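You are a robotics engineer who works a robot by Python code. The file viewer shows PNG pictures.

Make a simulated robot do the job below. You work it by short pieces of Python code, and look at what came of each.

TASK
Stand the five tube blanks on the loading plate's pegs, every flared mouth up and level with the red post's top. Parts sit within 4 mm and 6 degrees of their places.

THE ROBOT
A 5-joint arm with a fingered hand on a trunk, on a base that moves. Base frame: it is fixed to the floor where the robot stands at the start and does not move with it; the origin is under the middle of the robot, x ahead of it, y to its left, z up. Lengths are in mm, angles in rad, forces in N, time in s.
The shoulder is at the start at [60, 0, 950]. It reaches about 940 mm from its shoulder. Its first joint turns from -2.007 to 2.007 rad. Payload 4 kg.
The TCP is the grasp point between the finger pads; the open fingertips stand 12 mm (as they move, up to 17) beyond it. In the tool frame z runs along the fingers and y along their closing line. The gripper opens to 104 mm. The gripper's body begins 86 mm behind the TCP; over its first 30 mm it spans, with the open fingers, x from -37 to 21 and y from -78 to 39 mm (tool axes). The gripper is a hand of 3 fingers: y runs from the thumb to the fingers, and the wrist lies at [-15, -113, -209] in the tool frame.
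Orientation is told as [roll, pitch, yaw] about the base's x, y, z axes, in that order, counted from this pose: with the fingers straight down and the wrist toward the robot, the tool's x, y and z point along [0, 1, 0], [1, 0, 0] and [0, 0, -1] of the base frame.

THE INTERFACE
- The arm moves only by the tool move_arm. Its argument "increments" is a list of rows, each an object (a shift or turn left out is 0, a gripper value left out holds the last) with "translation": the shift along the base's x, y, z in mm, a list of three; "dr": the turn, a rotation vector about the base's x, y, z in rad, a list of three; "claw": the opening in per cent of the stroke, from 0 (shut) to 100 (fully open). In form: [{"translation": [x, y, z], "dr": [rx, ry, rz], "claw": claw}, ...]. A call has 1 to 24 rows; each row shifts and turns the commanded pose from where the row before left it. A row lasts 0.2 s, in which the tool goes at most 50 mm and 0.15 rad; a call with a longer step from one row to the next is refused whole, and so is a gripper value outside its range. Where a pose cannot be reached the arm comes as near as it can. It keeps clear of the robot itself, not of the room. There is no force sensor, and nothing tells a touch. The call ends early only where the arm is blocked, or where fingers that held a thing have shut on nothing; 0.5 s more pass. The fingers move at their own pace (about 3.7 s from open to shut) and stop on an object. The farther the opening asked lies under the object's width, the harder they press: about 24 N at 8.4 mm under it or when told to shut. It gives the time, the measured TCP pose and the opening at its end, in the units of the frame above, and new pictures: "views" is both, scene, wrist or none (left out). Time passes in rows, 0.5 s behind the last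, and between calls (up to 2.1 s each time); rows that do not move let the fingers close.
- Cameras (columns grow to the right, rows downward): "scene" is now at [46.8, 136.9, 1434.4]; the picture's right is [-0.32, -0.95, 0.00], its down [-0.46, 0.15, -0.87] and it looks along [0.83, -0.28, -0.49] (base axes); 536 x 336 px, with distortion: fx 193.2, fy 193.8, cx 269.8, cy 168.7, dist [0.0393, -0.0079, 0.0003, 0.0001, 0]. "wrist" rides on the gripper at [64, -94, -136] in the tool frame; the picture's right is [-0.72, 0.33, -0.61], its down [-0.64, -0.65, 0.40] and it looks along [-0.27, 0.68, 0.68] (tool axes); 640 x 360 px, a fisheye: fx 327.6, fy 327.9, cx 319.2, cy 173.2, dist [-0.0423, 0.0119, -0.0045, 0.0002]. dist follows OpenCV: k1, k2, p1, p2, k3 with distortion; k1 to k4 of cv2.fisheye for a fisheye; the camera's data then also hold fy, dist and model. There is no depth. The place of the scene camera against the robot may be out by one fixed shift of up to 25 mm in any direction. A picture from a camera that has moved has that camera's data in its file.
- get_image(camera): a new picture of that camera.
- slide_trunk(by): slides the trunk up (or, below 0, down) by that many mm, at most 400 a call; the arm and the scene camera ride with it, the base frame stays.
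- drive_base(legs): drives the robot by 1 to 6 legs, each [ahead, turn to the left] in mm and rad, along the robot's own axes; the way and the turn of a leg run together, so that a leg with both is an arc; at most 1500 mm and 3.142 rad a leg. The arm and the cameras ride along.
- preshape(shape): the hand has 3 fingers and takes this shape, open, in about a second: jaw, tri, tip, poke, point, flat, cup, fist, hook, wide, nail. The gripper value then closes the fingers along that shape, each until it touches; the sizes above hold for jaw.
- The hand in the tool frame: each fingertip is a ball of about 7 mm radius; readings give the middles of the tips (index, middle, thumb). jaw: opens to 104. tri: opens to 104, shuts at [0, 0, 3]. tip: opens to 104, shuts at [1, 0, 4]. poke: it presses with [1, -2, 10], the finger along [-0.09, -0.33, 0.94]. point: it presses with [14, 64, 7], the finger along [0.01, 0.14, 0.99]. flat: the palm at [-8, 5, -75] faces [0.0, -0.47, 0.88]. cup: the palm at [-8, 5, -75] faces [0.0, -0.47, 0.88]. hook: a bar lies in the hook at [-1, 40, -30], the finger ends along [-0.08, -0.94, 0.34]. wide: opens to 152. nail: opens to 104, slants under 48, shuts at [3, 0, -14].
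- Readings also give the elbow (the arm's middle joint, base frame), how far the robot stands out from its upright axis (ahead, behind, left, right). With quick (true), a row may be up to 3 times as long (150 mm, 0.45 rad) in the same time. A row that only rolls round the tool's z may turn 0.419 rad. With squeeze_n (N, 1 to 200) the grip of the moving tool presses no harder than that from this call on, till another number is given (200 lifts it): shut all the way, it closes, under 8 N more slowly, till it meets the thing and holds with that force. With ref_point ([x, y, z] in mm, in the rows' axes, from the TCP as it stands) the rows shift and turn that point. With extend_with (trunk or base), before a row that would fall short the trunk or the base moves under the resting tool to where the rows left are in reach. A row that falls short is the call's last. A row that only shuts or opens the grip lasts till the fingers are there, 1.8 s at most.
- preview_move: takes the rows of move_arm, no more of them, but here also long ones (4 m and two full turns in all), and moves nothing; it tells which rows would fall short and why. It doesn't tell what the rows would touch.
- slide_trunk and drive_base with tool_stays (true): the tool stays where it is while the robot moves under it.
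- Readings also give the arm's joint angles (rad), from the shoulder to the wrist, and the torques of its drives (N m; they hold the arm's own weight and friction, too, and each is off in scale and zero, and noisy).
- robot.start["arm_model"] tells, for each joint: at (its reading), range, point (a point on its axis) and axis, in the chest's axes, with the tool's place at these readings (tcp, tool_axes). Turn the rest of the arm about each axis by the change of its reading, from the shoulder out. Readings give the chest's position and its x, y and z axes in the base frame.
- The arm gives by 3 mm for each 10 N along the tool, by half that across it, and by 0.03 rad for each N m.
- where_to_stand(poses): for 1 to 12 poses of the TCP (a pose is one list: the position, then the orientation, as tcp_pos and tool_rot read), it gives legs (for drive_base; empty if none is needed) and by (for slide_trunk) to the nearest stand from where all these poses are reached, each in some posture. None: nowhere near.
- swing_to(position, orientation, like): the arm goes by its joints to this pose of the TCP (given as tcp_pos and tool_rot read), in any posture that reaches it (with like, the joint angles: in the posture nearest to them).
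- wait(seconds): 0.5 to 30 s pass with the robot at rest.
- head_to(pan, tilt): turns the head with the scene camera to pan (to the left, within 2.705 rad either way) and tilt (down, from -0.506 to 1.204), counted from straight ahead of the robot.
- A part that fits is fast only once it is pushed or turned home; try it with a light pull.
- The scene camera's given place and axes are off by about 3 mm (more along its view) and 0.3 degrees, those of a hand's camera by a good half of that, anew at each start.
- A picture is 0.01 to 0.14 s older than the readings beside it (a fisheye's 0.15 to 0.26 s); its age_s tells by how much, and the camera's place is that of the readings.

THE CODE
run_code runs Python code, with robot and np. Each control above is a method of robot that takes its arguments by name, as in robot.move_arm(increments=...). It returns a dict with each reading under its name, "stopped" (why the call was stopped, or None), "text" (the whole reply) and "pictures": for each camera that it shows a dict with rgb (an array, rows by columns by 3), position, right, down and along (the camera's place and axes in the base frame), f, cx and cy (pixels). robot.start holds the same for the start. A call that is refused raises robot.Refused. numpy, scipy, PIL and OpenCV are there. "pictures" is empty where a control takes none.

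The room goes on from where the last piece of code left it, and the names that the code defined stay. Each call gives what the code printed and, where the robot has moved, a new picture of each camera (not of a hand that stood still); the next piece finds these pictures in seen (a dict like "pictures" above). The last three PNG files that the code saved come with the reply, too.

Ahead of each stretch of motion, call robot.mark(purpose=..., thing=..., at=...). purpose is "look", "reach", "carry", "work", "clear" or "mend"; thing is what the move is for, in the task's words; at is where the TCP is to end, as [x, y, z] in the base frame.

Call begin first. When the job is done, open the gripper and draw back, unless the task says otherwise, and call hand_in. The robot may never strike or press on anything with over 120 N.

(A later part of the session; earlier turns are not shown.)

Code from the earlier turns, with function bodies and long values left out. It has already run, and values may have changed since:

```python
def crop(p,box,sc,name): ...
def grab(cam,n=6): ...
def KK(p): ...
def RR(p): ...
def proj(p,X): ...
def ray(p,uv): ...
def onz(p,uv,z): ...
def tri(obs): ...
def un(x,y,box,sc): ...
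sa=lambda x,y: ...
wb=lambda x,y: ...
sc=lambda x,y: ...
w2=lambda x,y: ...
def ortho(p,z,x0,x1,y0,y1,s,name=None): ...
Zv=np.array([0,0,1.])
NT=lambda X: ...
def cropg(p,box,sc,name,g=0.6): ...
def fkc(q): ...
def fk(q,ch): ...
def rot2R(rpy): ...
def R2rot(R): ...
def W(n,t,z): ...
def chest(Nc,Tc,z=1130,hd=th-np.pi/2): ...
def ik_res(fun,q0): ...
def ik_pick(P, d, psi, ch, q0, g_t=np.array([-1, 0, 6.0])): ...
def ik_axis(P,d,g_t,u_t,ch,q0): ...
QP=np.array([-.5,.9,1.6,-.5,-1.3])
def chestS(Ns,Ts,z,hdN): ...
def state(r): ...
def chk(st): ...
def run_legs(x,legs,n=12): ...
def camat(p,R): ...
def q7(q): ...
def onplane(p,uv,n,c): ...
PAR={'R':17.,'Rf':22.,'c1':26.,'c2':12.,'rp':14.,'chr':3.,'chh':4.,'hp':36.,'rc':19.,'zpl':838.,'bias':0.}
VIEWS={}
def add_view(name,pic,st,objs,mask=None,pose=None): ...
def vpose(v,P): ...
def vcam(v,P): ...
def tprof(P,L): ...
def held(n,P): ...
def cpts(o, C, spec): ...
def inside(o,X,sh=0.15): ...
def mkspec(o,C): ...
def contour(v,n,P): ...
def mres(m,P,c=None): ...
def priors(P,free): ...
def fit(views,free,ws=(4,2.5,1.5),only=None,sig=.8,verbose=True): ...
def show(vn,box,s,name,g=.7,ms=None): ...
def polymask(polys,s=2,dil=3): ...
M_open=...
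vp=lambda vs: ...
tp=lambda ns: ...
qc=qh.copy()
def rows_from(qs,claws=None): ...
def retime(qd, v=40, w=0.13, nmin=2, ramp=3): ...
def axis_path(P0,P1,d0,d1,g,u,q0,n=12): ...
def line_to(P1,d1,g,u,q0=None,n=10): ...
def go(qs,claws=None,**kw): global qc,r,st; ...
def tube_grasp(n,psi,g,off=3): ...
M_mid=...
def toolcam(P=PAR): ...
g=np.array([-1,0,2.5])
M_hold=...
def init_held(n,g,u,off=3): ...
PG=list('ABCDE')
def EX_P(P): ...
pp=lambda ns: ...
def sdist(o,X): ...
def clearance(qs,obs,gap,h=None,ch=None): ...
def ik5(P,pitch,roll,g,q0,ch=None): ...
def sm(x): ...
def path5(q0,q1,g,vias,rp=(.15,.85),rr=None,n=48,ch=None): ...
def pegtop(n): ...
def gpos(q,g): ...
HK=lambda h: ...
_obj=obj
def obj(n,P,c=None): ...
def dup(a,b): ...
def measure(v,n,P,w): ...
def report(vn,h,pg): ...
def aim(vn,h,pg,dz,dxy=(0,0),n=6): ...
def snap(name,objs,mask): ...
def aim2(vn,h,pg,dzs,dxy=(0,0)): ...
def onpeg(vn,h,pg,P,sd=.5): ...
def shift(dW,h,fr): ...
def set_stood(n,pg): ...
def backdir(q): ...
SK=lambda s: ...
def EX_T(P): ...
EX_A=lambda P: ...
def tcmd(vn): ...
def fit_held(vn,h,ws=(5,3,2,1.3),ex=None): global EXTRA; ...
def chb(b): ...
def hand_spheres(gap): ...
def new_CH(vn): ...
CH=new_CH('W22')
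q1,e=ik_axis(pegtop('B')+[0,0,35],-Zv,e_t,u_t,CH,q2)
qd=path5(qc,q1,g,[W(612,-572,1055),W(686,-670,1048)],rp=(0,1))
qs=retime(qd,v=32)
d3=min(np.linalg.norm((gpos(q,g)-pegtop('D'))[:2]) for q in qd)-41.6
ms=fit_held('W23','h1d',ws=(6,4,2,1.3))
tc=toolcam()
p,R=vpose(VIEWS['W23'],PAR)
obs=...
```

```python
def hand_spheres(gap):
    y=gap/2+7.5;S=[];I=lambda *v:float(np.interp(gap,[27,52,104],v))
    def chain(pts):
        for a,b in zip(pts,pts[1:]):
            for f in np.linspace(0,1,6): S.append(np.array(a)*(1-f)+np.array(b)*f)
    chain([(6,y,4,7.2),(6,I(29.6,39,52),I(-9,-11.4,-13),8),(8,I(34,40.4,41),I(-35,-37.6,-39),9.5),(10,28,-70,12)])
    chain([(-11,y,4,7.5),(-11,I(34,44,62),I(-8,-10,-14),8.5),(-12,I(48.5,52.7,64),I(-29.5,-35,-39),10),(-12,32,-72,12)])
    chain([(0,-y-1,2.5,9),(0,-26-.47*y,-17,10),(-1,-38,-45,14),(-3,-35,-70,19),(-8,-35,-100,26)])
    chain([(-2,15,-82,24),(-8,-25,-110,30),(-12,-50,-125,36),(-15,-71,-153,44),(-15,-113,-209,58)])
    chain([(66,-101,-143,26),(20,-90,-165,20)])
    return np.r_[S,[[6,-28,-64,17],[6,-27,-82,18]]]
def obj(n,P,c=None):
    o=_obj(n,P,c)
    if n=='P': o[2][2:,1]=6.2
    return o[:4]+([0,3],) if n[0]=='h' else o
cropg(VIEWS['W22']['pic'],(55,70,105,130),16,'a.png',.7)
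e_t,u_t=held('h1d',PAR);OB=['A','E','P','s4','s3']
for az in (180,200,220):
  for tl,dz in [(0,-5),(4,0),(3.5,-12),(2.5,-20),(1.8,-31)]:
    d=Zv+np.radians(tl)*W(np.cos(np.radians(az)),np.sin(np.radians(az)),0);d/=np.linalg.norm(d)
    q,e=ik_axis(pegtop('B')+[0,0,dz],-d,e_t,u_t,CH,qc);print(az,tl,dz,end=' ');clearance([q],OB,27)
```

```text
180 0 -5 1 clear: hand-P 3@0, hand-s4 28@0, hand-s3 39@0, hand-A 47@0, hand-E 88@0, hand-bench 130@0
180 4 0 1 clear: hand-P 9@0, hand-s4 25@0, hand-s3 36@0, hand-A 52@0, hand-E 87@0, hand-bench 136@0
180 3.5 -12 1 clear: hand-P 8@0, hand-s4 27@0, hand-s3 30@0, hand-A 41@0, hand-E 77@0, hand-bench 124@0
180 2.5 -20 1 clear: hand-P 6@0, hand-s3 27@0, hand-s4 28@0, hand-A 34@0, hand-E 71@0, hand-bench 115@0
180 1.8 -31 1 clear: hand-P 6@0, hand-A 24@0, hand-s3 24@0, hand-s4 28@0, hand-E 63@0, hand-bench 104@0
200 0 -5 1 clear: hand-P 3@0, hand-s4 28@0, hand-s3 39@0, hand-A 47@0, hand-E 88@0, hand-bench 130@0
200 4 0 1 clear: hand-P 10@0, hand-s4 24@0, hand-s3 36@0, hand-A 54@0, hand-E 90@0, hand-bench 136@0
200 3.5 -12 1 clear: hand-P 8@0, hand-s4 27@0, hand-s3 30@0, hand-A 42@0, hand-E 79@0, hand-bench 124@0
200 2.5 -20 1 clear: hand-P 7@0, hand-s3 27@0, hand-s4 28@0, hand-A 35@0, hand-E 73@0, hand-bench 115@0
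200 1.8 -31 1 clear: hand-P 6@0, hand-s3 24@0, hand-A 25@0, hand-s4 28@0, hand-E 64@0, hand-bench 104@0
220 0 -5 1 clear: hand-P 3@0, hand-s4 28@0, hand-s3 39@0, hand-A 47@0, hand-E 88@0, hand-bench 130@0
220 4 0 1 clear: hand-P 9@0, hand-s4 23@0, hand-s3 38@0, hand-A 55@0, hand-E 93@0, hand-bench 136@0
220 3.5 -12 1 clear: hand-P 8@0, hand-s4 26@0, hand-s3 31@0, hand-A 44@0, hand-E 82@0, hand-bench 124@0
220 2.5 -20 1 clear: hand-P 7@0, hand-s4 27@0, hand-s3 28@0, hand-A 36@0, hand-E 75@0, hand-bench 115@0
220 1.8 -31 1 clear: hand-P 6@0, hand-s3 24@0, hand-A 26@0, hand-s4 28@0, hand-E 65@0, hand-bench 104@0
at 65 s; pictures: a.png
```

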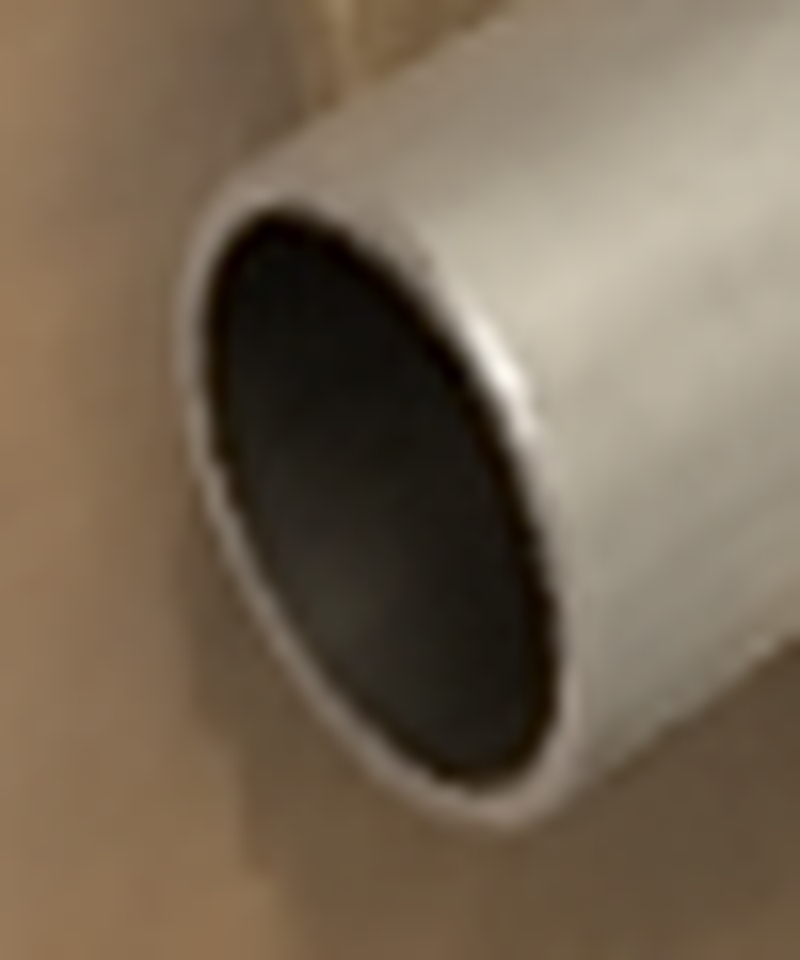

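```python
def aim3(vn,h,pg,steps,az=200,dxy=(0,0)):
    c=vcam(VIEWS[vn],PAR);O,d=obj(h,PAR,c)[:2];e_t,u_t=held(h,PAR);pq,Rq,_=fk(VIEWS[vn]['qc'],CH);out=[];q=qc
    hv=W(np.cos(np.radians(az)),np.sin(np.radians(az)),0)
    for dz,tl in steps:
        dd=Zv+np.radians(tl)*hv;dd/=np.linalg.norm(dd)
        Pt=pq+Rq@e_t+(pegtop(pg)+W(dxy[0],dxy[1],dz)+hv*np.radians(tl)*min(dz+4,0)/2-O);dt=Rq@u_t+(d-dd)
        q,e=ik_axis(Pt,dt/np.linalg.norm(dt),e_t,u_t,CH,q);assert e<.1;out.append(q)
    return out
qs=aim3('W23','h1d','B',[(29,1),(20,2.5),(11,3),(5,3)]);clearance(qs,OB,27)
go(qs)
dup('h1d','h1e');snap('W24',['h1e','s3','s4']+PG+['P'],M_hold)
ms=fit_held('W24','h1e');show('W24',(0,0,460,360),3,'b.png',ms=ms);report('W24','h1e','B');
p,R=vpose(VIEWS['W24'],PAR);print(R.T@(pegtop('P')-p))
```

```text
4 clear: hand-P 9@3, hand-s4 21@2, hand-s3 38@3, hand-A 57@3, hand-E 94@3, hand-bench 140@3
t 66.6 n 4 NT [ 688.4 -675.9  978.7] err [-1.3  2.  -0.2] [ 0.005  0.004 -0.002] dq [-0.001 -0.002  0.002  0.004  0.005] gap 27.0 [[5.9, 21.1, 4.1], [-10.1, 22.2, 4.2], [0.1, -22.5, 2.2]] tq [  2.02 -32.65  -8.14  -1.42   0.15]
["joints allow a turn about the tool's z of: [0.0, 0.0]"]
n 1034 mad 0.202
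h1ephi=32.85(0.75) h1eyw=-0.68(0.36) h1ey=0.52(0.18) h1ev=5.00(0.40) h1es=68.99(0.21)
W24 [ 0.4  0.3  0.   0.5 -2.1  0.3]; 
end-peg [-0.04  1.43  3.7 ] tilt deg [-3.29 -2.19] tool-cmd [-0.28  1.47 -0.58] [ 0.004  0.002 -0.002]
[ -0.592  70.734 -40.969]
at 67 s; pictures: scene, wrist, b.png
```

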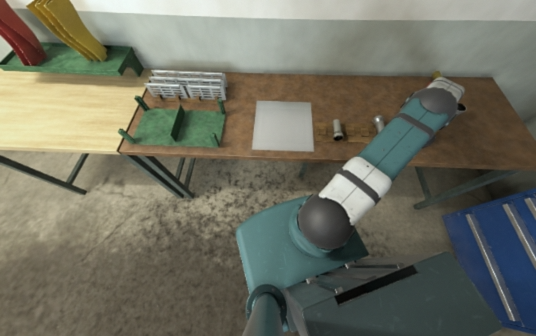

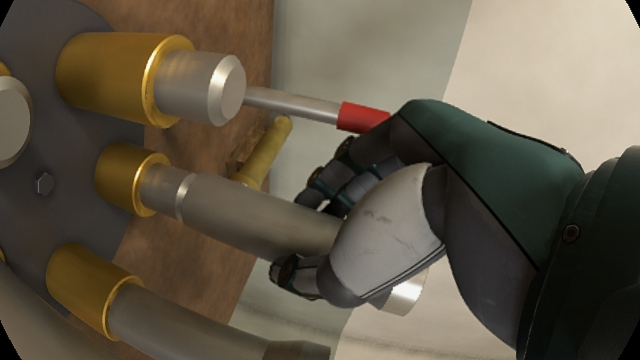

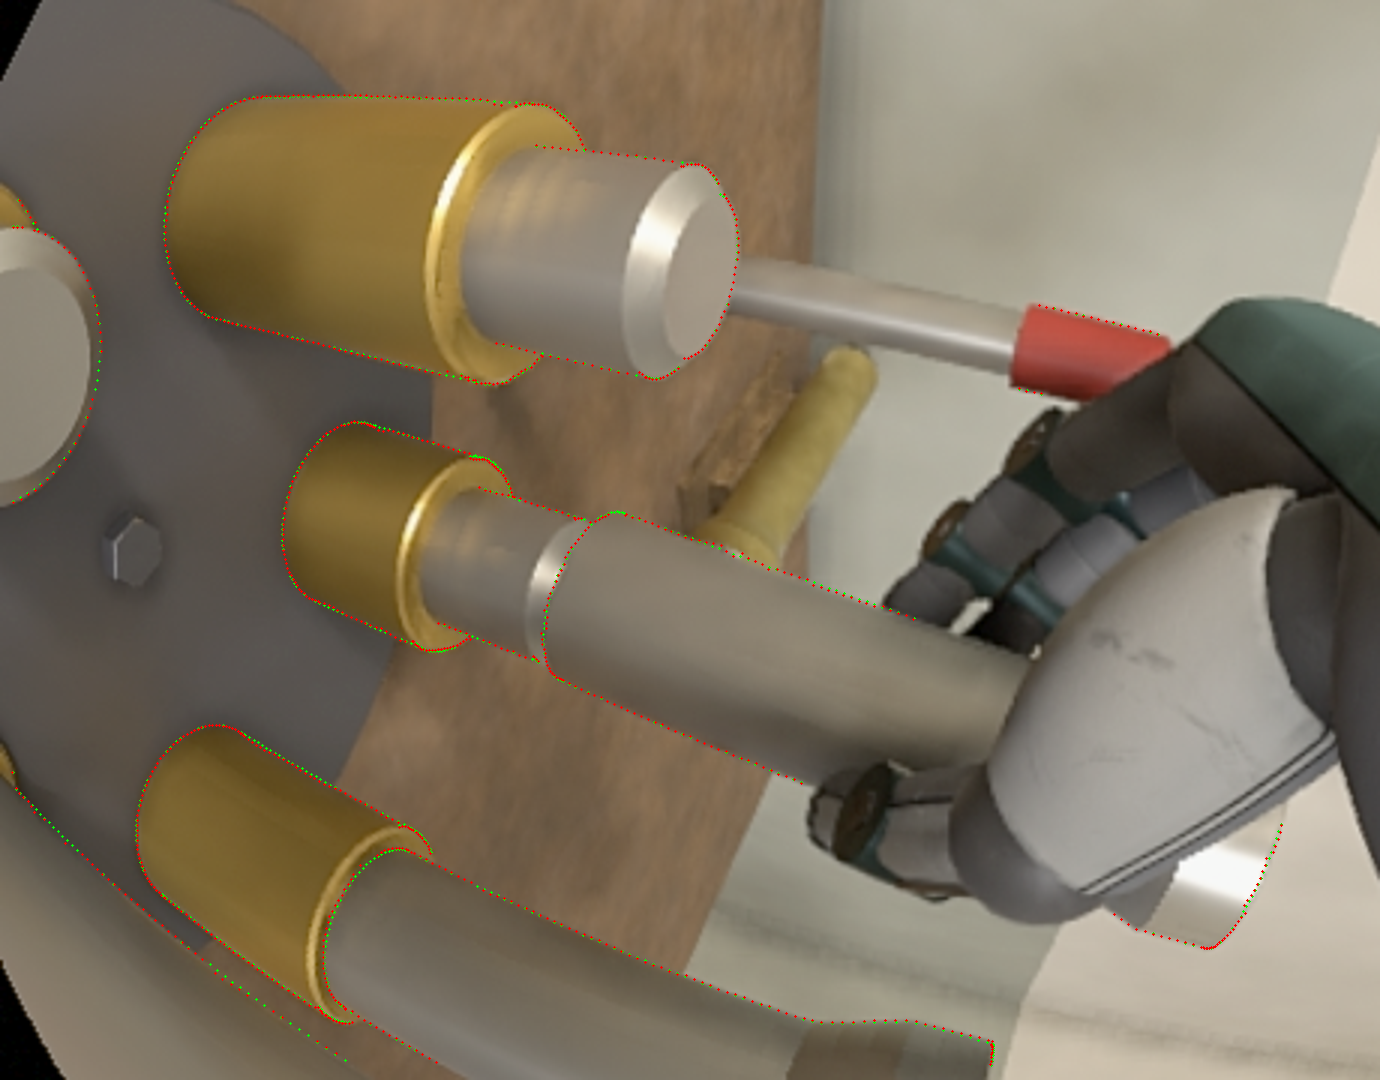

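```python
PAR['h1ephi']=33.3;PAR['h1eyw']=-.55
qs=aim3('W24','h1e','B',[(1,3.3),(-2,3.1),(-6,3),(-11,2.8),(-17,2.3),(-23,1.9),(-28,1.6),(-31,1.4)]);clearance(qs,OB,27)
go(qs)
dup('h1e','h1f');snap('W25',['h1f','s3','s4']+PG+['P'],M_hold)
ms=fit_held('W25','h1f');show('W25',(0,0,460,360),3,'b.png',ms=ms);report('W25','h1f','B');
p,R=vpose(VIEWS['W25'],PAR);print(R.T@(pegtop('P')-p))
```

```text
8 clear: hand-P 5@7, hand-s4 22@0, hand-s3 24@7, hand-A 24@7, hand-E 63@7, hand-bench 104@7
t 68.7 n 8 NT [ 693.  -676.3  943.4] err [ 0.6  0.9 -0.8] [ 0.009  0.004 -0.003] dq [ 0.    -0.    -0.001  0.006  0.007] gap 26.9 [[5.9, 21.1, 4.1], [-10.1, 22.2, 4.2], [0.1, -22.5, 2.2]] tq [  1.74 -33.58  -7.8   -1.45   0.2 ]
["joints allow a turn about the tool's z of: [0.0, 0.0]"]
n 935 mad 0.212
h1fphi=29.24(0.99) h1fyw=-2.22(0.47) h1fy=-0.05(0.17) h1fv=3.78(0.40) h1fs=69.16(0.25)
W25 [-0.3 -0.2 -0.2 -1.  -0.8 -0.1]; 
end-peg [ -2.39   5.59 -31.29] tilt deg [ 0.62 -4.51] tool-cmd [ 0.02  0.89 -0.6 ] [ 0.006  0.003 -0.004]
[-33.234  68.805 -60.506]
at 69 s; pictures: scene, wrist, b.png
```

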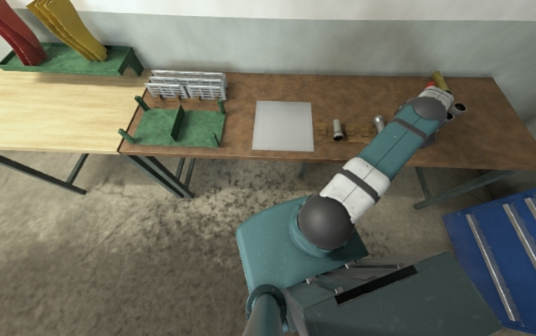

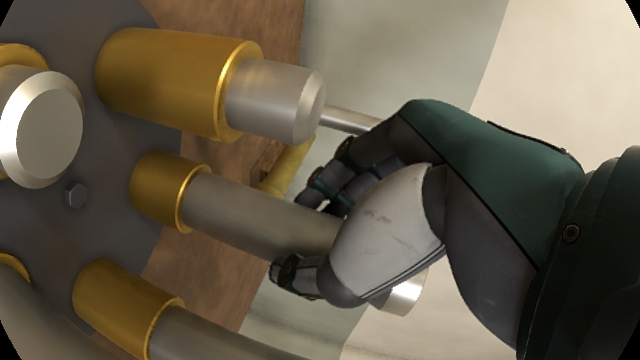

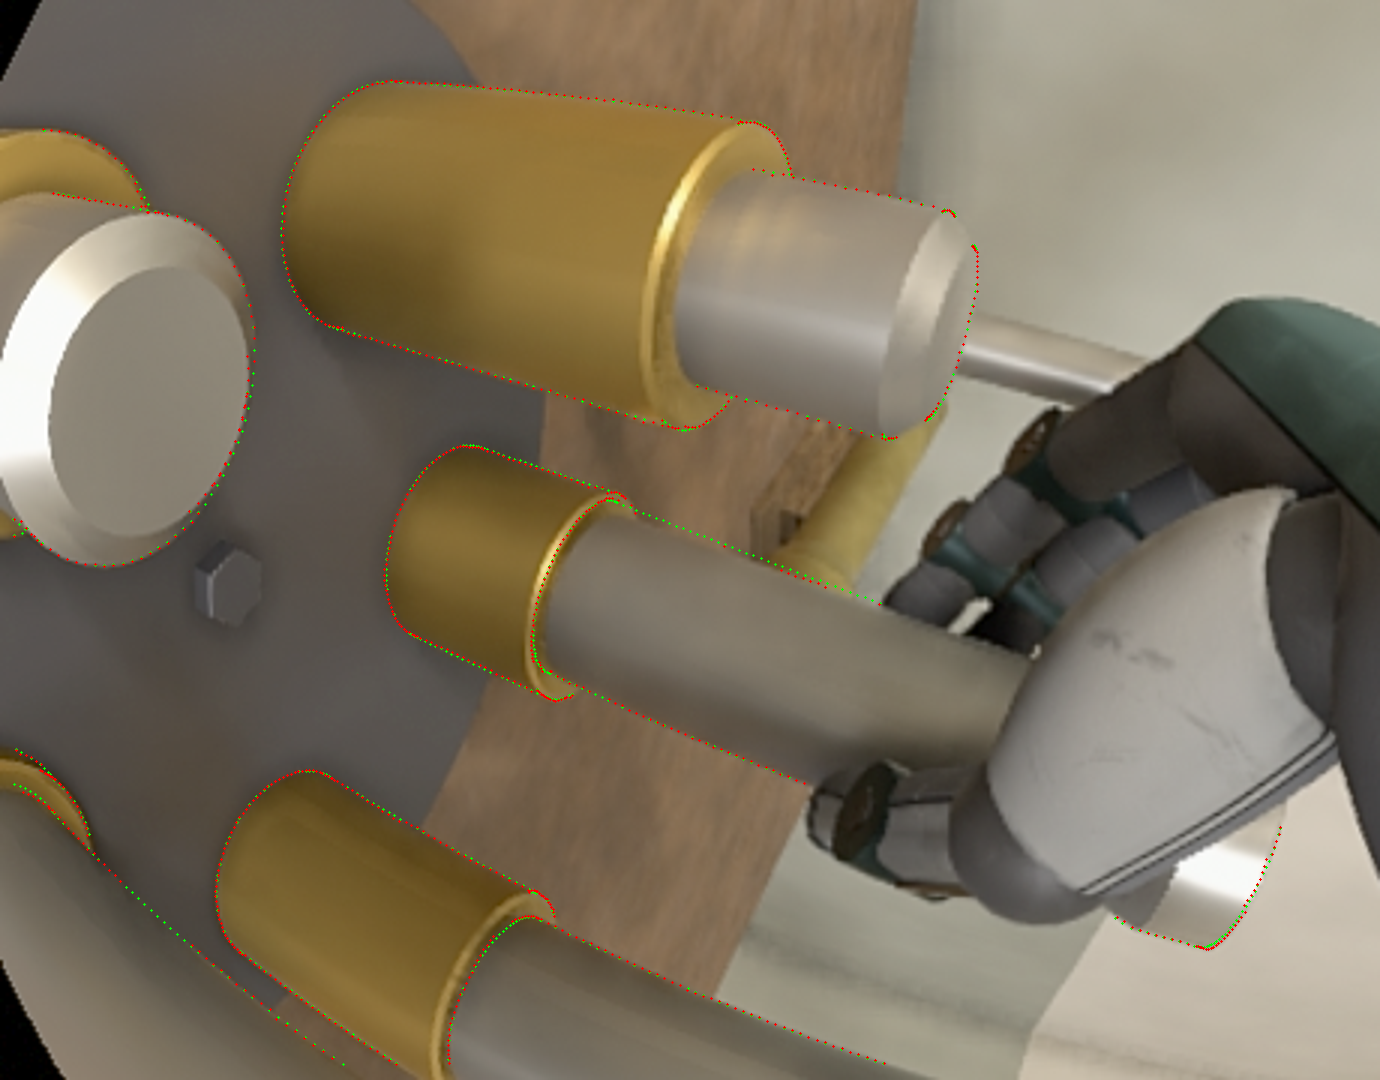

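```python
dup('h1e','h1f');ms=fit_held('W25','h1f',ws=(1.5,1.2));report('W25','h1f','B')
set_stood('t1','B');OB2=OB+['s1','t5','t2']
p,R,_=fk(qc,CH);yv=R[:,1].copy();yv[2]=0;b=backdir(qc)
clearance([qc],OB2,42)
qsh=shift(-5*yv,'h1f',[.2,.5,.8,1]);clearance(qsh[-1:],OB2,57)
# next: 150 mm tube from the near stand
CHn=CH+np.array([392*np.cos(CH[3]),392*np.sin(CH[3]),0,0]);CHb=CH.copy();print(NT(CHn[:3]))
CH=CHn
for psi in (3,6,9):
    try:
        Pg,dg,ug,qg=tube_grasp('t5',psi,g,3);init_held('t5',g,ug,3);PAR['h5phi']+=2.5;e_t,u_t=held('h5',PAR);print(psi,PAR['h5phi'],qg);clearance([qg],['t2','A','E','P','s1','s3','s4'],52)
        q2,e=ik_axis(pegtop('E')+[0,0,-32],-Zv,e_t,u_t,CH,QP+[2,0,0,0,0]);print(q2,e);clearance([q2],['t2','A','P','s1','s3','s4'],52,'h5')
    except AssertionError as ex: print(psi,ex)
set_stood('t5','E')
for psi in (0,5,10):
    try:
        Pg,dg,ug,qg=tube_grasp('t2',psi,g,2);init_held('t2',g,ug,2);PAR['h2phi']+=2.5;e_t,u_t=held('h2',PAR);print(psi,PAR['h2phi'],qg);clearance([qg],['t2'],52)
        q2,e=ik_axis(pegtop('A')+[0,0,-32],-Zv,e_t,u_t,CH,QP+[2,0,0,0,0]);print(q2,e);clearance([q2],['P','s1','s3','s4','s5'],52,'h2')
    except AssertionError as ex: print(psi,ex)
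CH=CHb
```

```text
n 952 mad 0.201
h1fphi=33.83(0.81) h1fyw=-0.09(0.37) h1fy=0.38(0.20) h1fv=4.54(0.45) h1fs=69.28(0.21)
W25 [-0.3 -0.2 -0.2 -1.1 -0.8 -0.1]; 
end-peg [  1.09  -0.45 -31.28] tilt deg [-1.86 -0.11] tool-cmd [ 0.01  0.9  -0.61] [ 0.006  0.003 -0.004]
1 clear: hand-s1 2@0, hand-P 2@0, hand-s4 24@0, hand-s3 24@0, hand-A 25@0, hand-E 63@0, hand-t5 82@0, hand-bench 105@0, hand-t2 239@0
1 clear: hand-P 3@0, hand-s1 4@0, hand-s4 14@0, hand-s3 21@0, hand-A 24@0, hand-E 65@0, hand-t5 82@0, hand-bench 105@0, hand-t2 239@0
[ 391.795   39.348 1195.15 ]
3 17.068682545009928 [ 1.598  1.54   0.448  1.79  -2.71 ]
1 clear: hand-bench 12@0, hand-s3 26@0, hand-E 33@0, hand-s1 38@0, hand-A 40@0, hand-P 45@0, hand-s4 75@0, hand-t2 130@0
[ 1.639  1.01   1.875 -1.077 -1.388] 5.018902910053485e-13
1 clear: hand-A 16@0, tube-bench 32@0, tube-s3 32@0, tube-A 40@0, hand-s3 51@0, hand-bench 62@0, hand-s1 74@0, tube-s1 83@0, tube-s4 84@0
6 15.937904547794355 [ 1.598  1.424  0.665  1.634 -2.712]
1 clear: hand-bench 11@0, hand-E 34@0, hand-s3 35@0, hand-A 49@0, hand-s1 51@0, hand-P 57@0, hand-s4 85@0, hand-t2 128@0
[ 1.639  1.019  1.873 -1.101 -1.401] 5.04268377128248e-13
1 clear: hand-A 16@0, tube-bench 32@0, tube-s3 32@0, tube-A 40@0, hand-s3 50@0, hand-bench 59@0, hand-s1 74@0, tube-s1 83@0, tube-s4 84@0
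9 14.76348659825808 [ 1.598  1.345  0.81   1.512 -2.715]
1 clear: hand-bench 9@0, hand-E 36@0, hand-s3 44@0, hand-A 58@0, hand-s1 64@0, hand-P 70@0, hand-s4 96@0, hand-t2 126@0
[ 1.639  1.029  1.871 -1.125 -1.413] 5.184451931219354e-13
1 clear: hand-A 16@0, tube-bench 32@0, tube-s3 32@0, tube-A 40@0, hand-s3 50@0, hand-bench 56@0, hand-s1 75@0, tube-s1 82@0, tube-s4 84@0
0 18.763162360876663 [ 1.584  0.799  2.562 -0.915  0.448]
1 clear: hand-t2 7@0, hand-bench 14@0
[ 1.547  0.99   1.737 -0.896 -1.369] 4.976234444290047e-13
1 clear: hand-s5 13@0, hand-P 23@0, tube-s5 33@0, tube-s1 33@0, tube-P 42@0, hand-s1 47@0, hand-s3 76@0, tube-bench 82@0, tube-s3 83@0
5 16.86730734869537 [ 1.584  0.747  2.528 -0.736  0.446]
1 clear: hand-t2 7@0, hand-bench 11@0
[ 1.547  1.003  1.737 -0.936 -1.39 ] 2.627553029812228e-13
1 clear: hand-s5 13@0, hand-P 24@0, tube-s5 33@0, tube-s1 33@0, tube-P 42@0, hand-s1 48@0, hand-s3 75@0, tube-bench 82@0, tube-s3 83@0
10 14.854251389985658 [ 1.583  0.711  2.484 -0.561  0.442]
1 clear: hand-t2 7@0, hand-bench 9@0
[ 1.546  1.018  1.736 -0.977 -1.412] 3.6647636144727907e-13
1 clear: hand-s5 13@0, hand-P 24@0, tube-s5 33@0, tube-s1 33@0, tube-P 42@0, hand-s1 48@0, hand-s3 75@0, hand-bench 80@0, tube-bench 82@0
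at 69 s; pictures: none, as the robot has not moved
```

```python
CH=CHn
Pg,dg,ug,qg=tube_grasp('t5',8,g,3);qh,e=ik_axis(Pg+[0,0,100],dg,g,ug,CH,qg);print(qh,e)
CH=CHb
for bb in range(0,421,70): clearance([qh],OB2+['D'],52,None,chb(-bb))
P0=gpos(qsh[-1],g)
qr=path5(qsh[-1],ik5(P0+b*75-yv*12+[0,0,55],qsh[-1][1:4].sum(),qsh[-1][4],g,qc)[0],g,[P0+b*30-yv*7+[0,0,12]],rp=(0,1),n=16)
clearance(qr,OB2,57)
qd=path5(qr[-1],qh,g,[W(650,-540,1040),W(470,-510,1030)],rp=(.05,1));clearance(qd,OB2,57)
print(len(retime(qd,w=.14)),np.array(qd).min(0),np.array(qd).max(0))
```

```text
[ 1.598  1.163  0.876  1.646 -2.714] 1.96987753236761e-13
1 clear: hand-bench 110@0, hand-s3 226@0, hand-s4 268@0, hand-t5 291@0, hand-D 302@0, hand-E 336@0, hand-s1 337@0, hand-A 378@0, hand-t2 405@0
1 clear: hand-bench 110@0, hand-s3 166@0, hand-s4 214@0, hand-t5 227@0, hand-D 247@0, hand-E 276@0, hand-s1 278@0, hand-A 317@0, hand-t2 344@0
1 clear: hand-bench 110@0, hand-s3 114@0, hand-t5 165@0, hand-s4 167@0, hand-D 191@0, hand-E 216@0, hand-s1 223@0, hand-A 260@0, hand-t2 287@0
1 clear: hand-s3 76@0, hand-t5 107@0, hand-bench 110@0, hand-s4 134@0, hand-D 145@0, hand-E 163@0, hand-s1 175@0, hand-A 206@0, hand-P 232@0
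1 clear: hand-s3 66@0, hand-t5 69@0, hand-E 109@0, hand-bench 110@0, hand-D 120@0, hand-s4 121@0, hand-s1 140@0, hand-A 163@0, hand-P 181@0
1 clear: hand-t5 68@0, hand-E 78@0, hand-s3 81@0, hand-bench 110@0, hand-A 116@0, hand-s1 124@0, hand-D 125@0, hand-s4 132@0, hand-P 143@0
1 clear: hand-t5 73@0, hand-E 88@0, hand-A 92@0, hand-bench 110@0, hand-s3 114@0, hand-P 124@0, hand-s1 131@0, hand-s4 156@0, hand-D 159@0
17 clear: hand-s1 1@3, hand-P 2@1, hand-s4 14@0, hand-s3 21@0, hand-A 24@0, hand-E 65@0, hand-t5 82@1, hand-bench 105@0, hand-t2 210@16
49 clear: hand-s3 35@0, hand-s1 41@0, hand-P 44@0, hand-A 46@0, hand-s4 65@0, hand-E 101@0, hand-bench 109@48, hand-t5 125@0, hand-t2 206@4
21 [ 1.041  0.71   0.876 -0.384 -2.714] [ 1.598  1.163  1.581  1.646 -1.166]
at 69 s; pictures: none, as the robot has not moved
```

```python
p,R,_=fk(qc,CH);pa,Ra=vpose(VIEWS['W25'],PAR);Os={n:obj(n,PAR) for n in ['P','s1','s4','s3','A']}
def cl(dv,gap):
    S=hand_spheres(gap);X=S[:,:3]@Ra.T+pa+dv;return np.array([(sdist(o,X)-S[:,3]).min() for o in Os.values()])
for gap in (27,37,42,50): print(gap,[(sh,cl(-yv*sh,gap)[:2].round(1).tolist()) for sh in (0,2,4)])
for gap in (57,64,70):
    print(gap)
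    for s_ in (0,8,16,24,32,45,60):
        best=max(np.arange(0,16,.5),key=lambda sh:min(cl(b*s_-yv*sh,gap)-[1,0,3,3,3]));print('  ',s_,best,cl(b*s_-yv*best,gap).round(1))
```

```text
27 [(0, [4.6, -5.7]), (2, [6.5, -7.6]), (4, [8.4, -9.5])]
37 [(0, [2.8, -0.8]), (2, [4.8, -2.8]), (4, [6.7, -4.7])]
42 [(0, [2.0, 1.6]), (2, [3.9, -0.4]), (4, [5.7, -2.3])]
50 [(0, [0.4, 5.5]), (2, [2.0, 3.6]), (4, [3.6, 1.6])]
57
   0 6.0 [ 3.7  3.1 13.4 21.  23. ]
   8 6.5 [ 2.5  2.  17.9 26.3 20.5]
   16 7.0 [ 4.2  3.2 23.3 31.9 18.1]
   24 7.0 [ 7.8  6.8 29.6 38.  16.3]
   32 7.0 [12.6 11.8 36.2 39.6 14.4]
   45 0.0 [12.8 25.9 50.8 47.6 14.9]
   60 0.0 [23.  38.  64.  51.4  9. ]
64
   0 9.0 [ 4.7  3.6  8.3 19.2 22.4]
   8 9.5 [ 3.8  2.5 13.4 24.5 19.7]
   16 9.5 [ 5.1  4.1 19.7 30.5 17.4]
   24 9.5 [ 8.8  7.6 26.4 36.1 15.3]
   32 8.0 [12.2 13.6 34.1 37.  14.1]
   45 2.0 [12.8 26.9 48.3 44.  14.4]
   60 0.0 [20.7 39.9 62.6 49.7 11.6]
70
   0 9.5 [ 3.8  6.   5.7 18.8 22.3]
   8 11.5 [ 4.4  3.5 10.4 23.3 19.2]
   16 11.5 [ 5.8  5.  17.1 29.2 16.9]
   24 11.5 [ 9.5  8.4 24.2 32.7 14.6]
   32 9.0 [11.7 15.1 32.4 34.6 13.7]
   45 3.5 [12.5 27.9 46.4 41.1 14.1]
   60 0.0 [18.3 41.6 61.5 47.6 13.7]
at 69 s; pictures: none, as the robot has not moved
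```

```python
P0=gpos(qc,g);pit,rol=qc[1:4].sum(),qc[4]
steps=[(0,1.8,0,44),(0,3.8,0,49),(0,5.8,0,54),(0,7.5,0,58),(1,9,0,62),(6,9.5,0,None),(14,9.5,0,None),(24,9.5,3,None),(38,8,14,None),(55,7,33,None),(70,7,52,None),(77,7,60,None)]
qs=[];q=qc
for s_,sh,up,_ in steps:
    q,e=ik5(P0+b*s_-yv*sh+[0,0,up],pit,rol,g,q);assert e<.1;qs.append(q)
clearance(qs[4:],OB2,64)
robot.mark(purpose="clear",thing="133 mm tube blank on its peg",at=fk(qs[-1],CH)[0].round().tolist())
go([qc]+qs,[39]+[s_[3] for s_ in steps])
snap('W26',['s1','s3','s4']+PG+['P'],M_mid|M_open)
EXTRA=lambda P:[]
ms=fit(['W26'],SK('s1')+vp(['W26']),ws=(3,2,1.3));show('W26',(0,0,640,360),2,'a.png',ms=ms)
```

```text
8 clear: hand-s1 2@1, hand-P 4@1, hand-s4 8@0, hand-A 18@3, hand-s3 20@0, hand-E 67@0, hand-t5 77@3, hand-bench 105@2, hand-t2 211@5
t 72.5 n 13 NT [ 676.7 -598.8 1004.7] err [-0.5  2.4  0.5] [ 0.001 -0.002  0.   ] dq [ 0.001 -0.005  0.006 -0.002  0.002] gap 64.3 [[6.1, 38.7, 4.8], [-11.5, 39.1, 4.6], [0.6, -39.9, 2.6]] tq [  1.96 -27.92  -5.87  -0.87   0.24]
["joints allow a turn about the tool's z of: [0.0, 0.0]"]
n 944 mad 0.225
s1N=692.36(0.95) s1T=-675.72(1.42) s1z=873.90(0.93) s1a=2.01(0.80) s1e=-3.52(1.08)
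W26 [ 1.   0.6 -0.2  2.8 -3.1 -2. ];
at 72 s; pictures: scene, wrist, a.png
```

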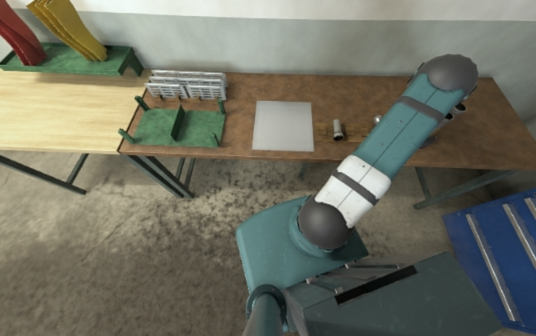

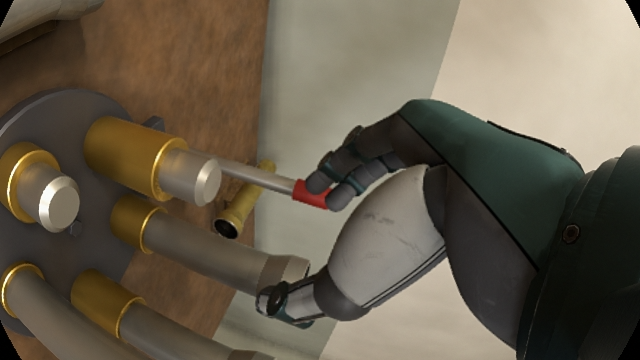

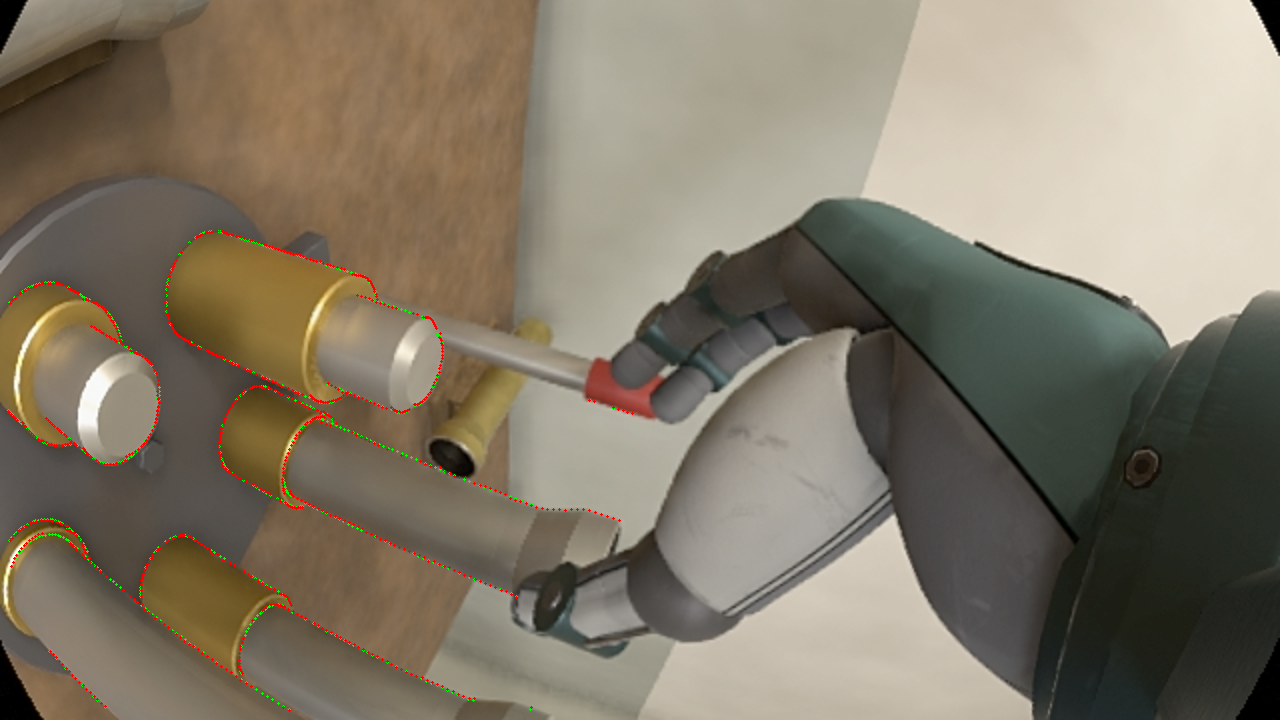

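```python
set_stood('t1','B')
qd=path5(qc,qh,g,[W(650,-540,1040),W(470,-510,1030)],rp=(.05,1));clearance(qd,OB2,64)
qs=retime(qd,w=.14)
robot.mark(purpose="reach",thing="150 mm tube blank",at=fk(qg,CHn)[0].round().tolist())
go(qs,[50]*len(qs))
r=robot.drive_base(legs=[[390.,0.]]);print(r['text']);st=state(r)
snap('W27',['t2','t5','E','A'],M_mid)
EXTRA=lambda P:[]
ms=fit(['W27'],vp(['W27']),ws=(5,3,2,1.3));show('W27',(0,0,640,360),2,'b.png',ms=ms)
CH=new_CH('W27');tcmd('W27');print(NT(CH[:3]))
```

```text
49 clear: hand-P 36@0, hand-s3 42@0, hand-s1 48@0, hand-A 52@0, hand-s4 68@0, hand-E 106@0, hand-bench 109@48, hand-t5 128@30, hand-t2 207@4
t 77.3 n 21 NT [ 249.4 -617.1  953.4] err [-0.3  1.9 -0.7] [ 0.001  0.001 -0.001] dq [-0.001  0.003 -0.002  0.002  0.004] gap 51.3 [[4.7, 33.6, 3.9], [-11.4, 33.2, 4.2], [-0.3, -34.3, 2.8]] tq [  1.53 -28.97  -6.03   0.53   0.21]
["joints allow a turn about the tool's z of: [0.0, 0.0]"]
clock: 79.8
tcp_pos: [765.8, -123.5, 953.2]
tool_rot: [0.219, 0.138, 2.078]
finger_gap: 51.3
shape: jaw
fingertips: [[4.7, 33.6, 3.9], [-11.4, 33.2, 4.2], [-0.3, -34.3, 2.8]]
joint angles: [1.597, 1.164, 0.0, 0.876, 0.0, 1.648, -2.71]
joint torques: [2.3, -28.23, 0.75, -6.16, 0.04, 0.68, 0.09]
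elbow: [608.2, 53.1, 1293.9]
trunk travel left (down, up): [-709.0, 281.0]
robot x, y, heading: [326.8, 223.9, 0.876]
stands out: [286.0, 286.0, 326.0, 713.0]
chest position: [325.1, 222.1, 1195.6]
chest axes: [[0.6398, 0.7685, 0.0004], [-0.7685, 0.6398, 0.0001], [-0.0002, -0.0004, 1.0]]
head pan, tilt: [-0.325, 1.1]
n 196 mad 0.18

W27 [-0.6  1.7 -0.3  0.9  0.2 -0.4]; 
[ 326.8    223.9   1195.6      0.876] [ 325.1    222.1   1195.6      0.877] [ 325.995  222.718 1195.277    0.877] [-0.001  0.001  0.     0.002  0.004]
tool-cmd [-0.01  0.31 -0.93] [ 0.001  0.002 -0.001]
[ 392.762   40.178 1195.277]
at 80 s; pictures: scene, wrist, b.png
```

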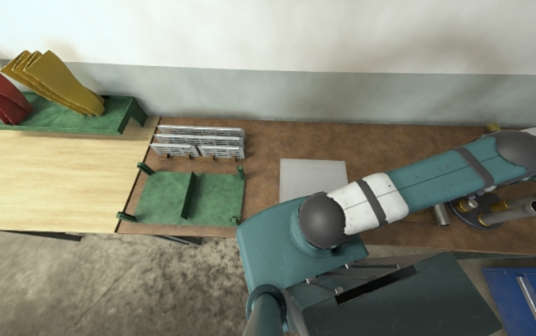

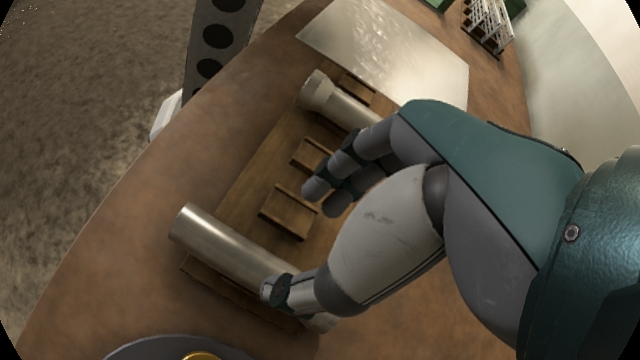

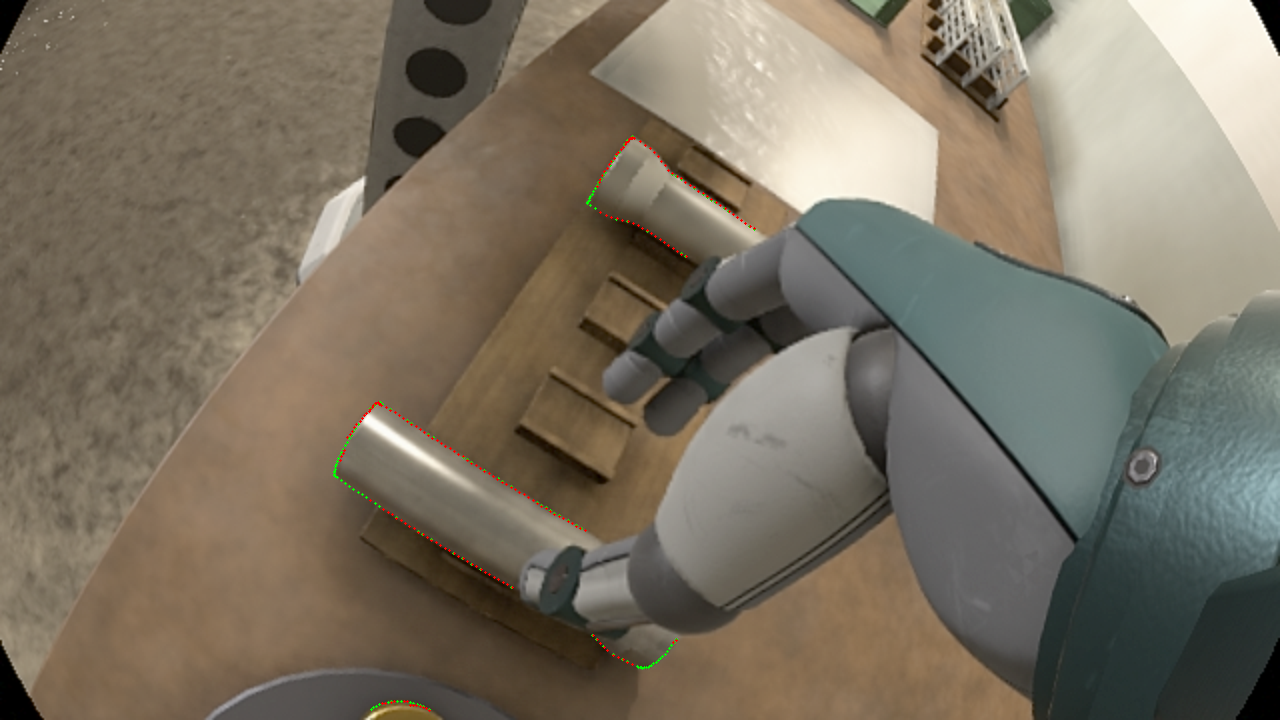

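```python
g5=np.array([-1,0,2.8])
Pg,dg,ug,qg=tube_grasp('t5',8,g5,4);init_held('t5',g5,ug,4)
qd=[qc]+line_to(Pg+W(0,0,.5),dg,g5,ug);clearance(qd,OB2,51)
qs=list(retime(qd,v=22))
go(qs+[qs[-1]],[None]*len(qs)+[0])
snap('W28',['t2','h5'],M_hold)
ms=fit_held('W28','h5');show('W28',(60,0,460,360),3,'b.png',ms=ms)
dup('h5','h5b');PAR['h5bphi']+=2
e_t,u_t=held('h5b',PAR)
q1,e=ik_axis(pegtop('E')+W(0,0,30),-Zv,e_t,u_t,CH,QP+[2,0,0,0,0]);print(q1,e)
q2,e=ik_axis(pegtop('E')+[0,0,-32],-Zv,e_t,u_t,CH,q1)
P0,P1=gpos(qc,g),gpos(q1,g);print(NT(P0),NT(P1))
qd=path5(qc,q1,g,[P0+[0,0,80],W(612,-485,1020),W(616,-560,1022)],rp=(.1,.9))
qs=retime(qd,w=.14);clearance(qd,['t2','s1','s3','s4','A','E','P'],29,'h5b');print(len(qs),np.array(qd).min(0),np.array(qd).max(0),robot.preview_move(increments=rows_from(qs[:24]))['text'])
```

```text
11 clear: hand-t5 7@9, hand-bench 10@10, hand-E 36@10, hand-s3 41@10, hand-A 55@10, hand-s1 60@10, hand-P 65@10, hand-s4 93@10, hand-t2 127@10
t 83.2 n 8 NT [ 613.  -472.8  852.7] err [-2.   1.1 -2.2] [0.003 0.005 0.001] dq [-0.002  0.004 -0.002  0.002  0.004] gap 28.2 [[6.3, 21.8, 4.4], [-10.2, 21.8, 4.0], [-0.1, -22.9, 3.4]] tq [  2.63 -30.43  -6.81   0.34   0.24]
["joints allow a turn about the tool's z of: [0.0, 0.0]"]
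n 278 mad 0.146
h5phi=12.87(0.33) h5yw=-0.29(0.21) h5y=0.12(0.11) h5v=1.70(0.15) h5s=76.47(0.15)
W28 [-0.2  0.1  0.1  0.2  0.4  0.2]; 
[ 1.642  0.864  1.949 -1.039 -1.408] 3.0976135621386594e-13
[ 615.379 -474.244  852.221] [ 616.485 -577.456  996.444]
49 clear: tube-bench 6@0, hand-bench 12@0, tube-E 31@48, tube-s3 38@48, hand-s3 41@0, hand-E 41@0, tube-A 42@48, hand-A 55@0, hand-s1 60@0
21 [ 1.593  0.531  0.759 -1.046 -2.714] [ 1.642  1.371  2.085  1.591 -1.408] every row is in reach
fingertips at the last pose, as now bent (base frame): [[838.0, -211.0, 989.0], [838.0, -215.0, 1005.0], [793.0, -218.0, 994.0]]
at 83 s; pictures: scene, wrist, b.png
```

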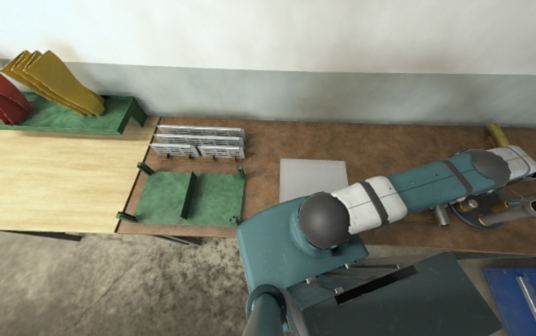

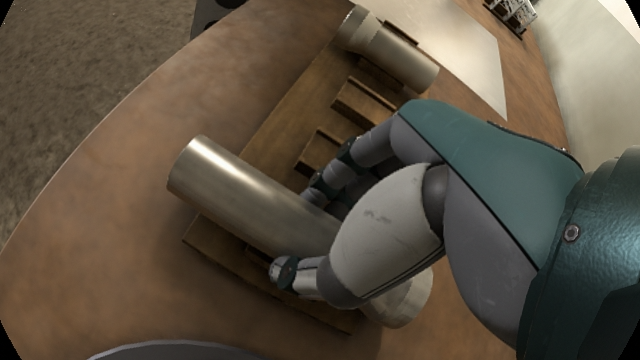

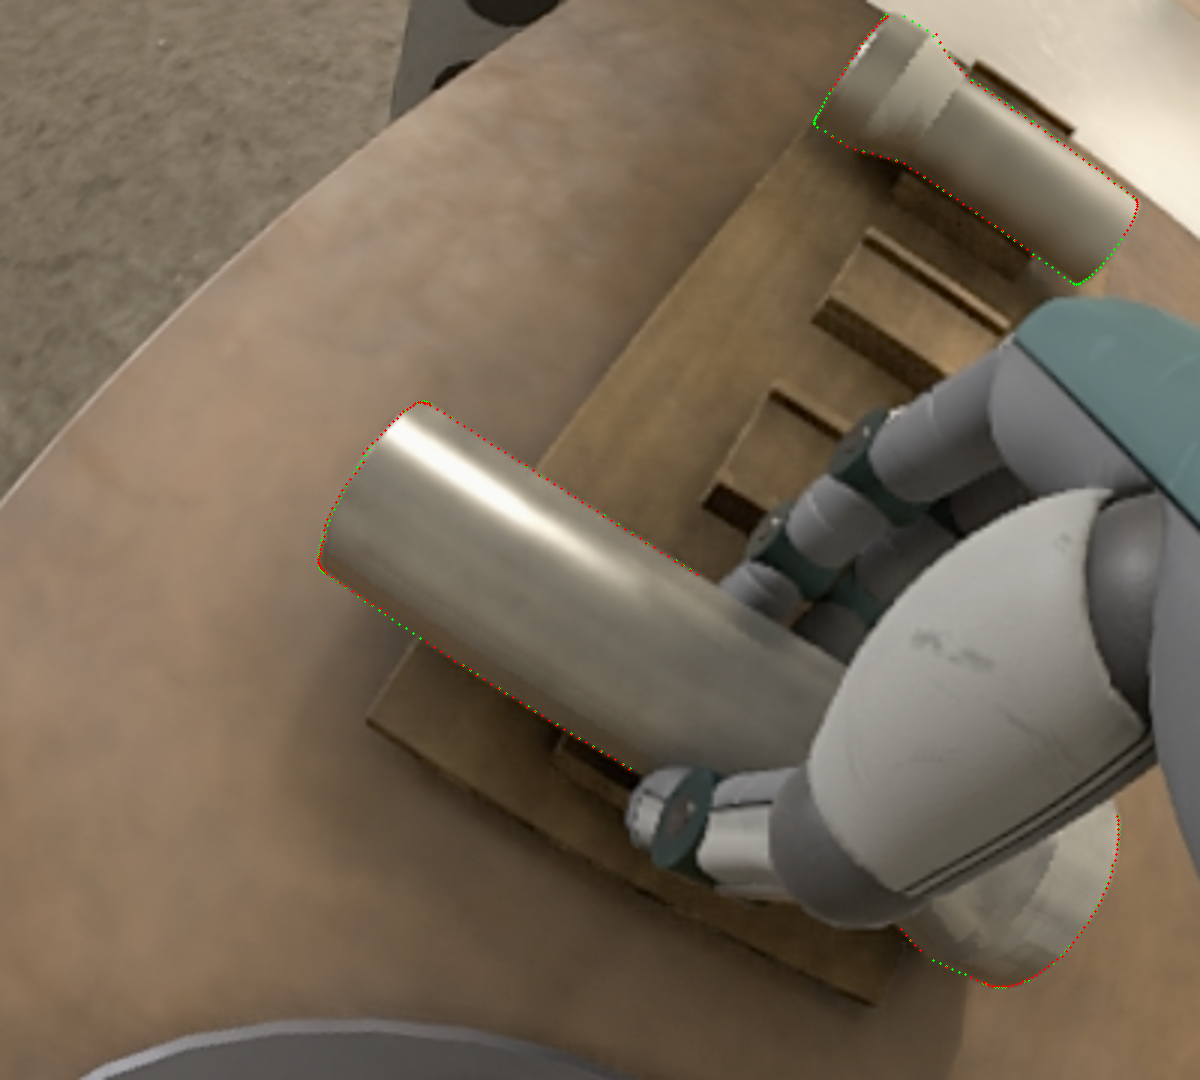

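```python
q1,e=ik_axis(pegtop('E')+W(0,0,22),-Zv,e_t,u_t,CH,q1)
qd=path5(qc,q1,g,[P0+[0,0,80],W(612,-485,1015),W(616,-562,1018)],rp=(.1,.88));clearance(qd,['t2','s1','s3','s4','A','E','P'],29,'h5b')
robot.mark(purpose="carry",thing="150 mm tube blank onto the second-lowest peg",at=fk(q2,CH)[0].round().tolist())
go(retime(qd,w=.14,ramp=4))
snap('W29',['h5b','s1','s3','s4']+PG+['P'],M_hold)
ms=fit_held('W29','h5b',ws=(8,5,3,2,1.3));show('W29',(0,0,640,360),2,'b.png',ms=ms);report('W29','h5b','E');
```

```text
49 clear: tube-bench 6@0, hand-bench 12@0, tube-E 23@48, tube-s3 38@48, tube-A 40@48, hand-s3 41@0, hand-E 41@0, hand-A 51@48, hand-s1 60@0
t 88.0 n 22 NT [ 614.8 -576.4  986.8] err [-2.6 -1.4 -1.3] [ 0.001 -0.002 -0.002] dq [-0.     0.002 -0.001 -0.003  0.003] gap 27.5 [[6.2, 21.2, 4.5], [-10.3, 21.7, 3.9], [0.5, -23.0, 2.6]] tq [  1.64 -26.    -4.88  -1.54   0.06]
["joints allow a turn about the tool's z of: [0.0, -0.349]"]
n 1175 mad 0.194
h5bphi=17.25(0.51) h5byw=0.75(0.26) h5by=-0.29(0.09) h5bv=1.73(0.15) h5bs=78.01(0.21)
W29 [ 0.4  0.9 -0.2  0.2 -1.8 -1.1]; 
end-peg [-2.16 -3.74 20.1 ] tilt deg [-0.37  2.67] tool-cmd [-2.26 -0.22 -0.52] [ 0.001 -0.004 -0.001]
at 88 s; pictures: scene, wrist, b.png
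```

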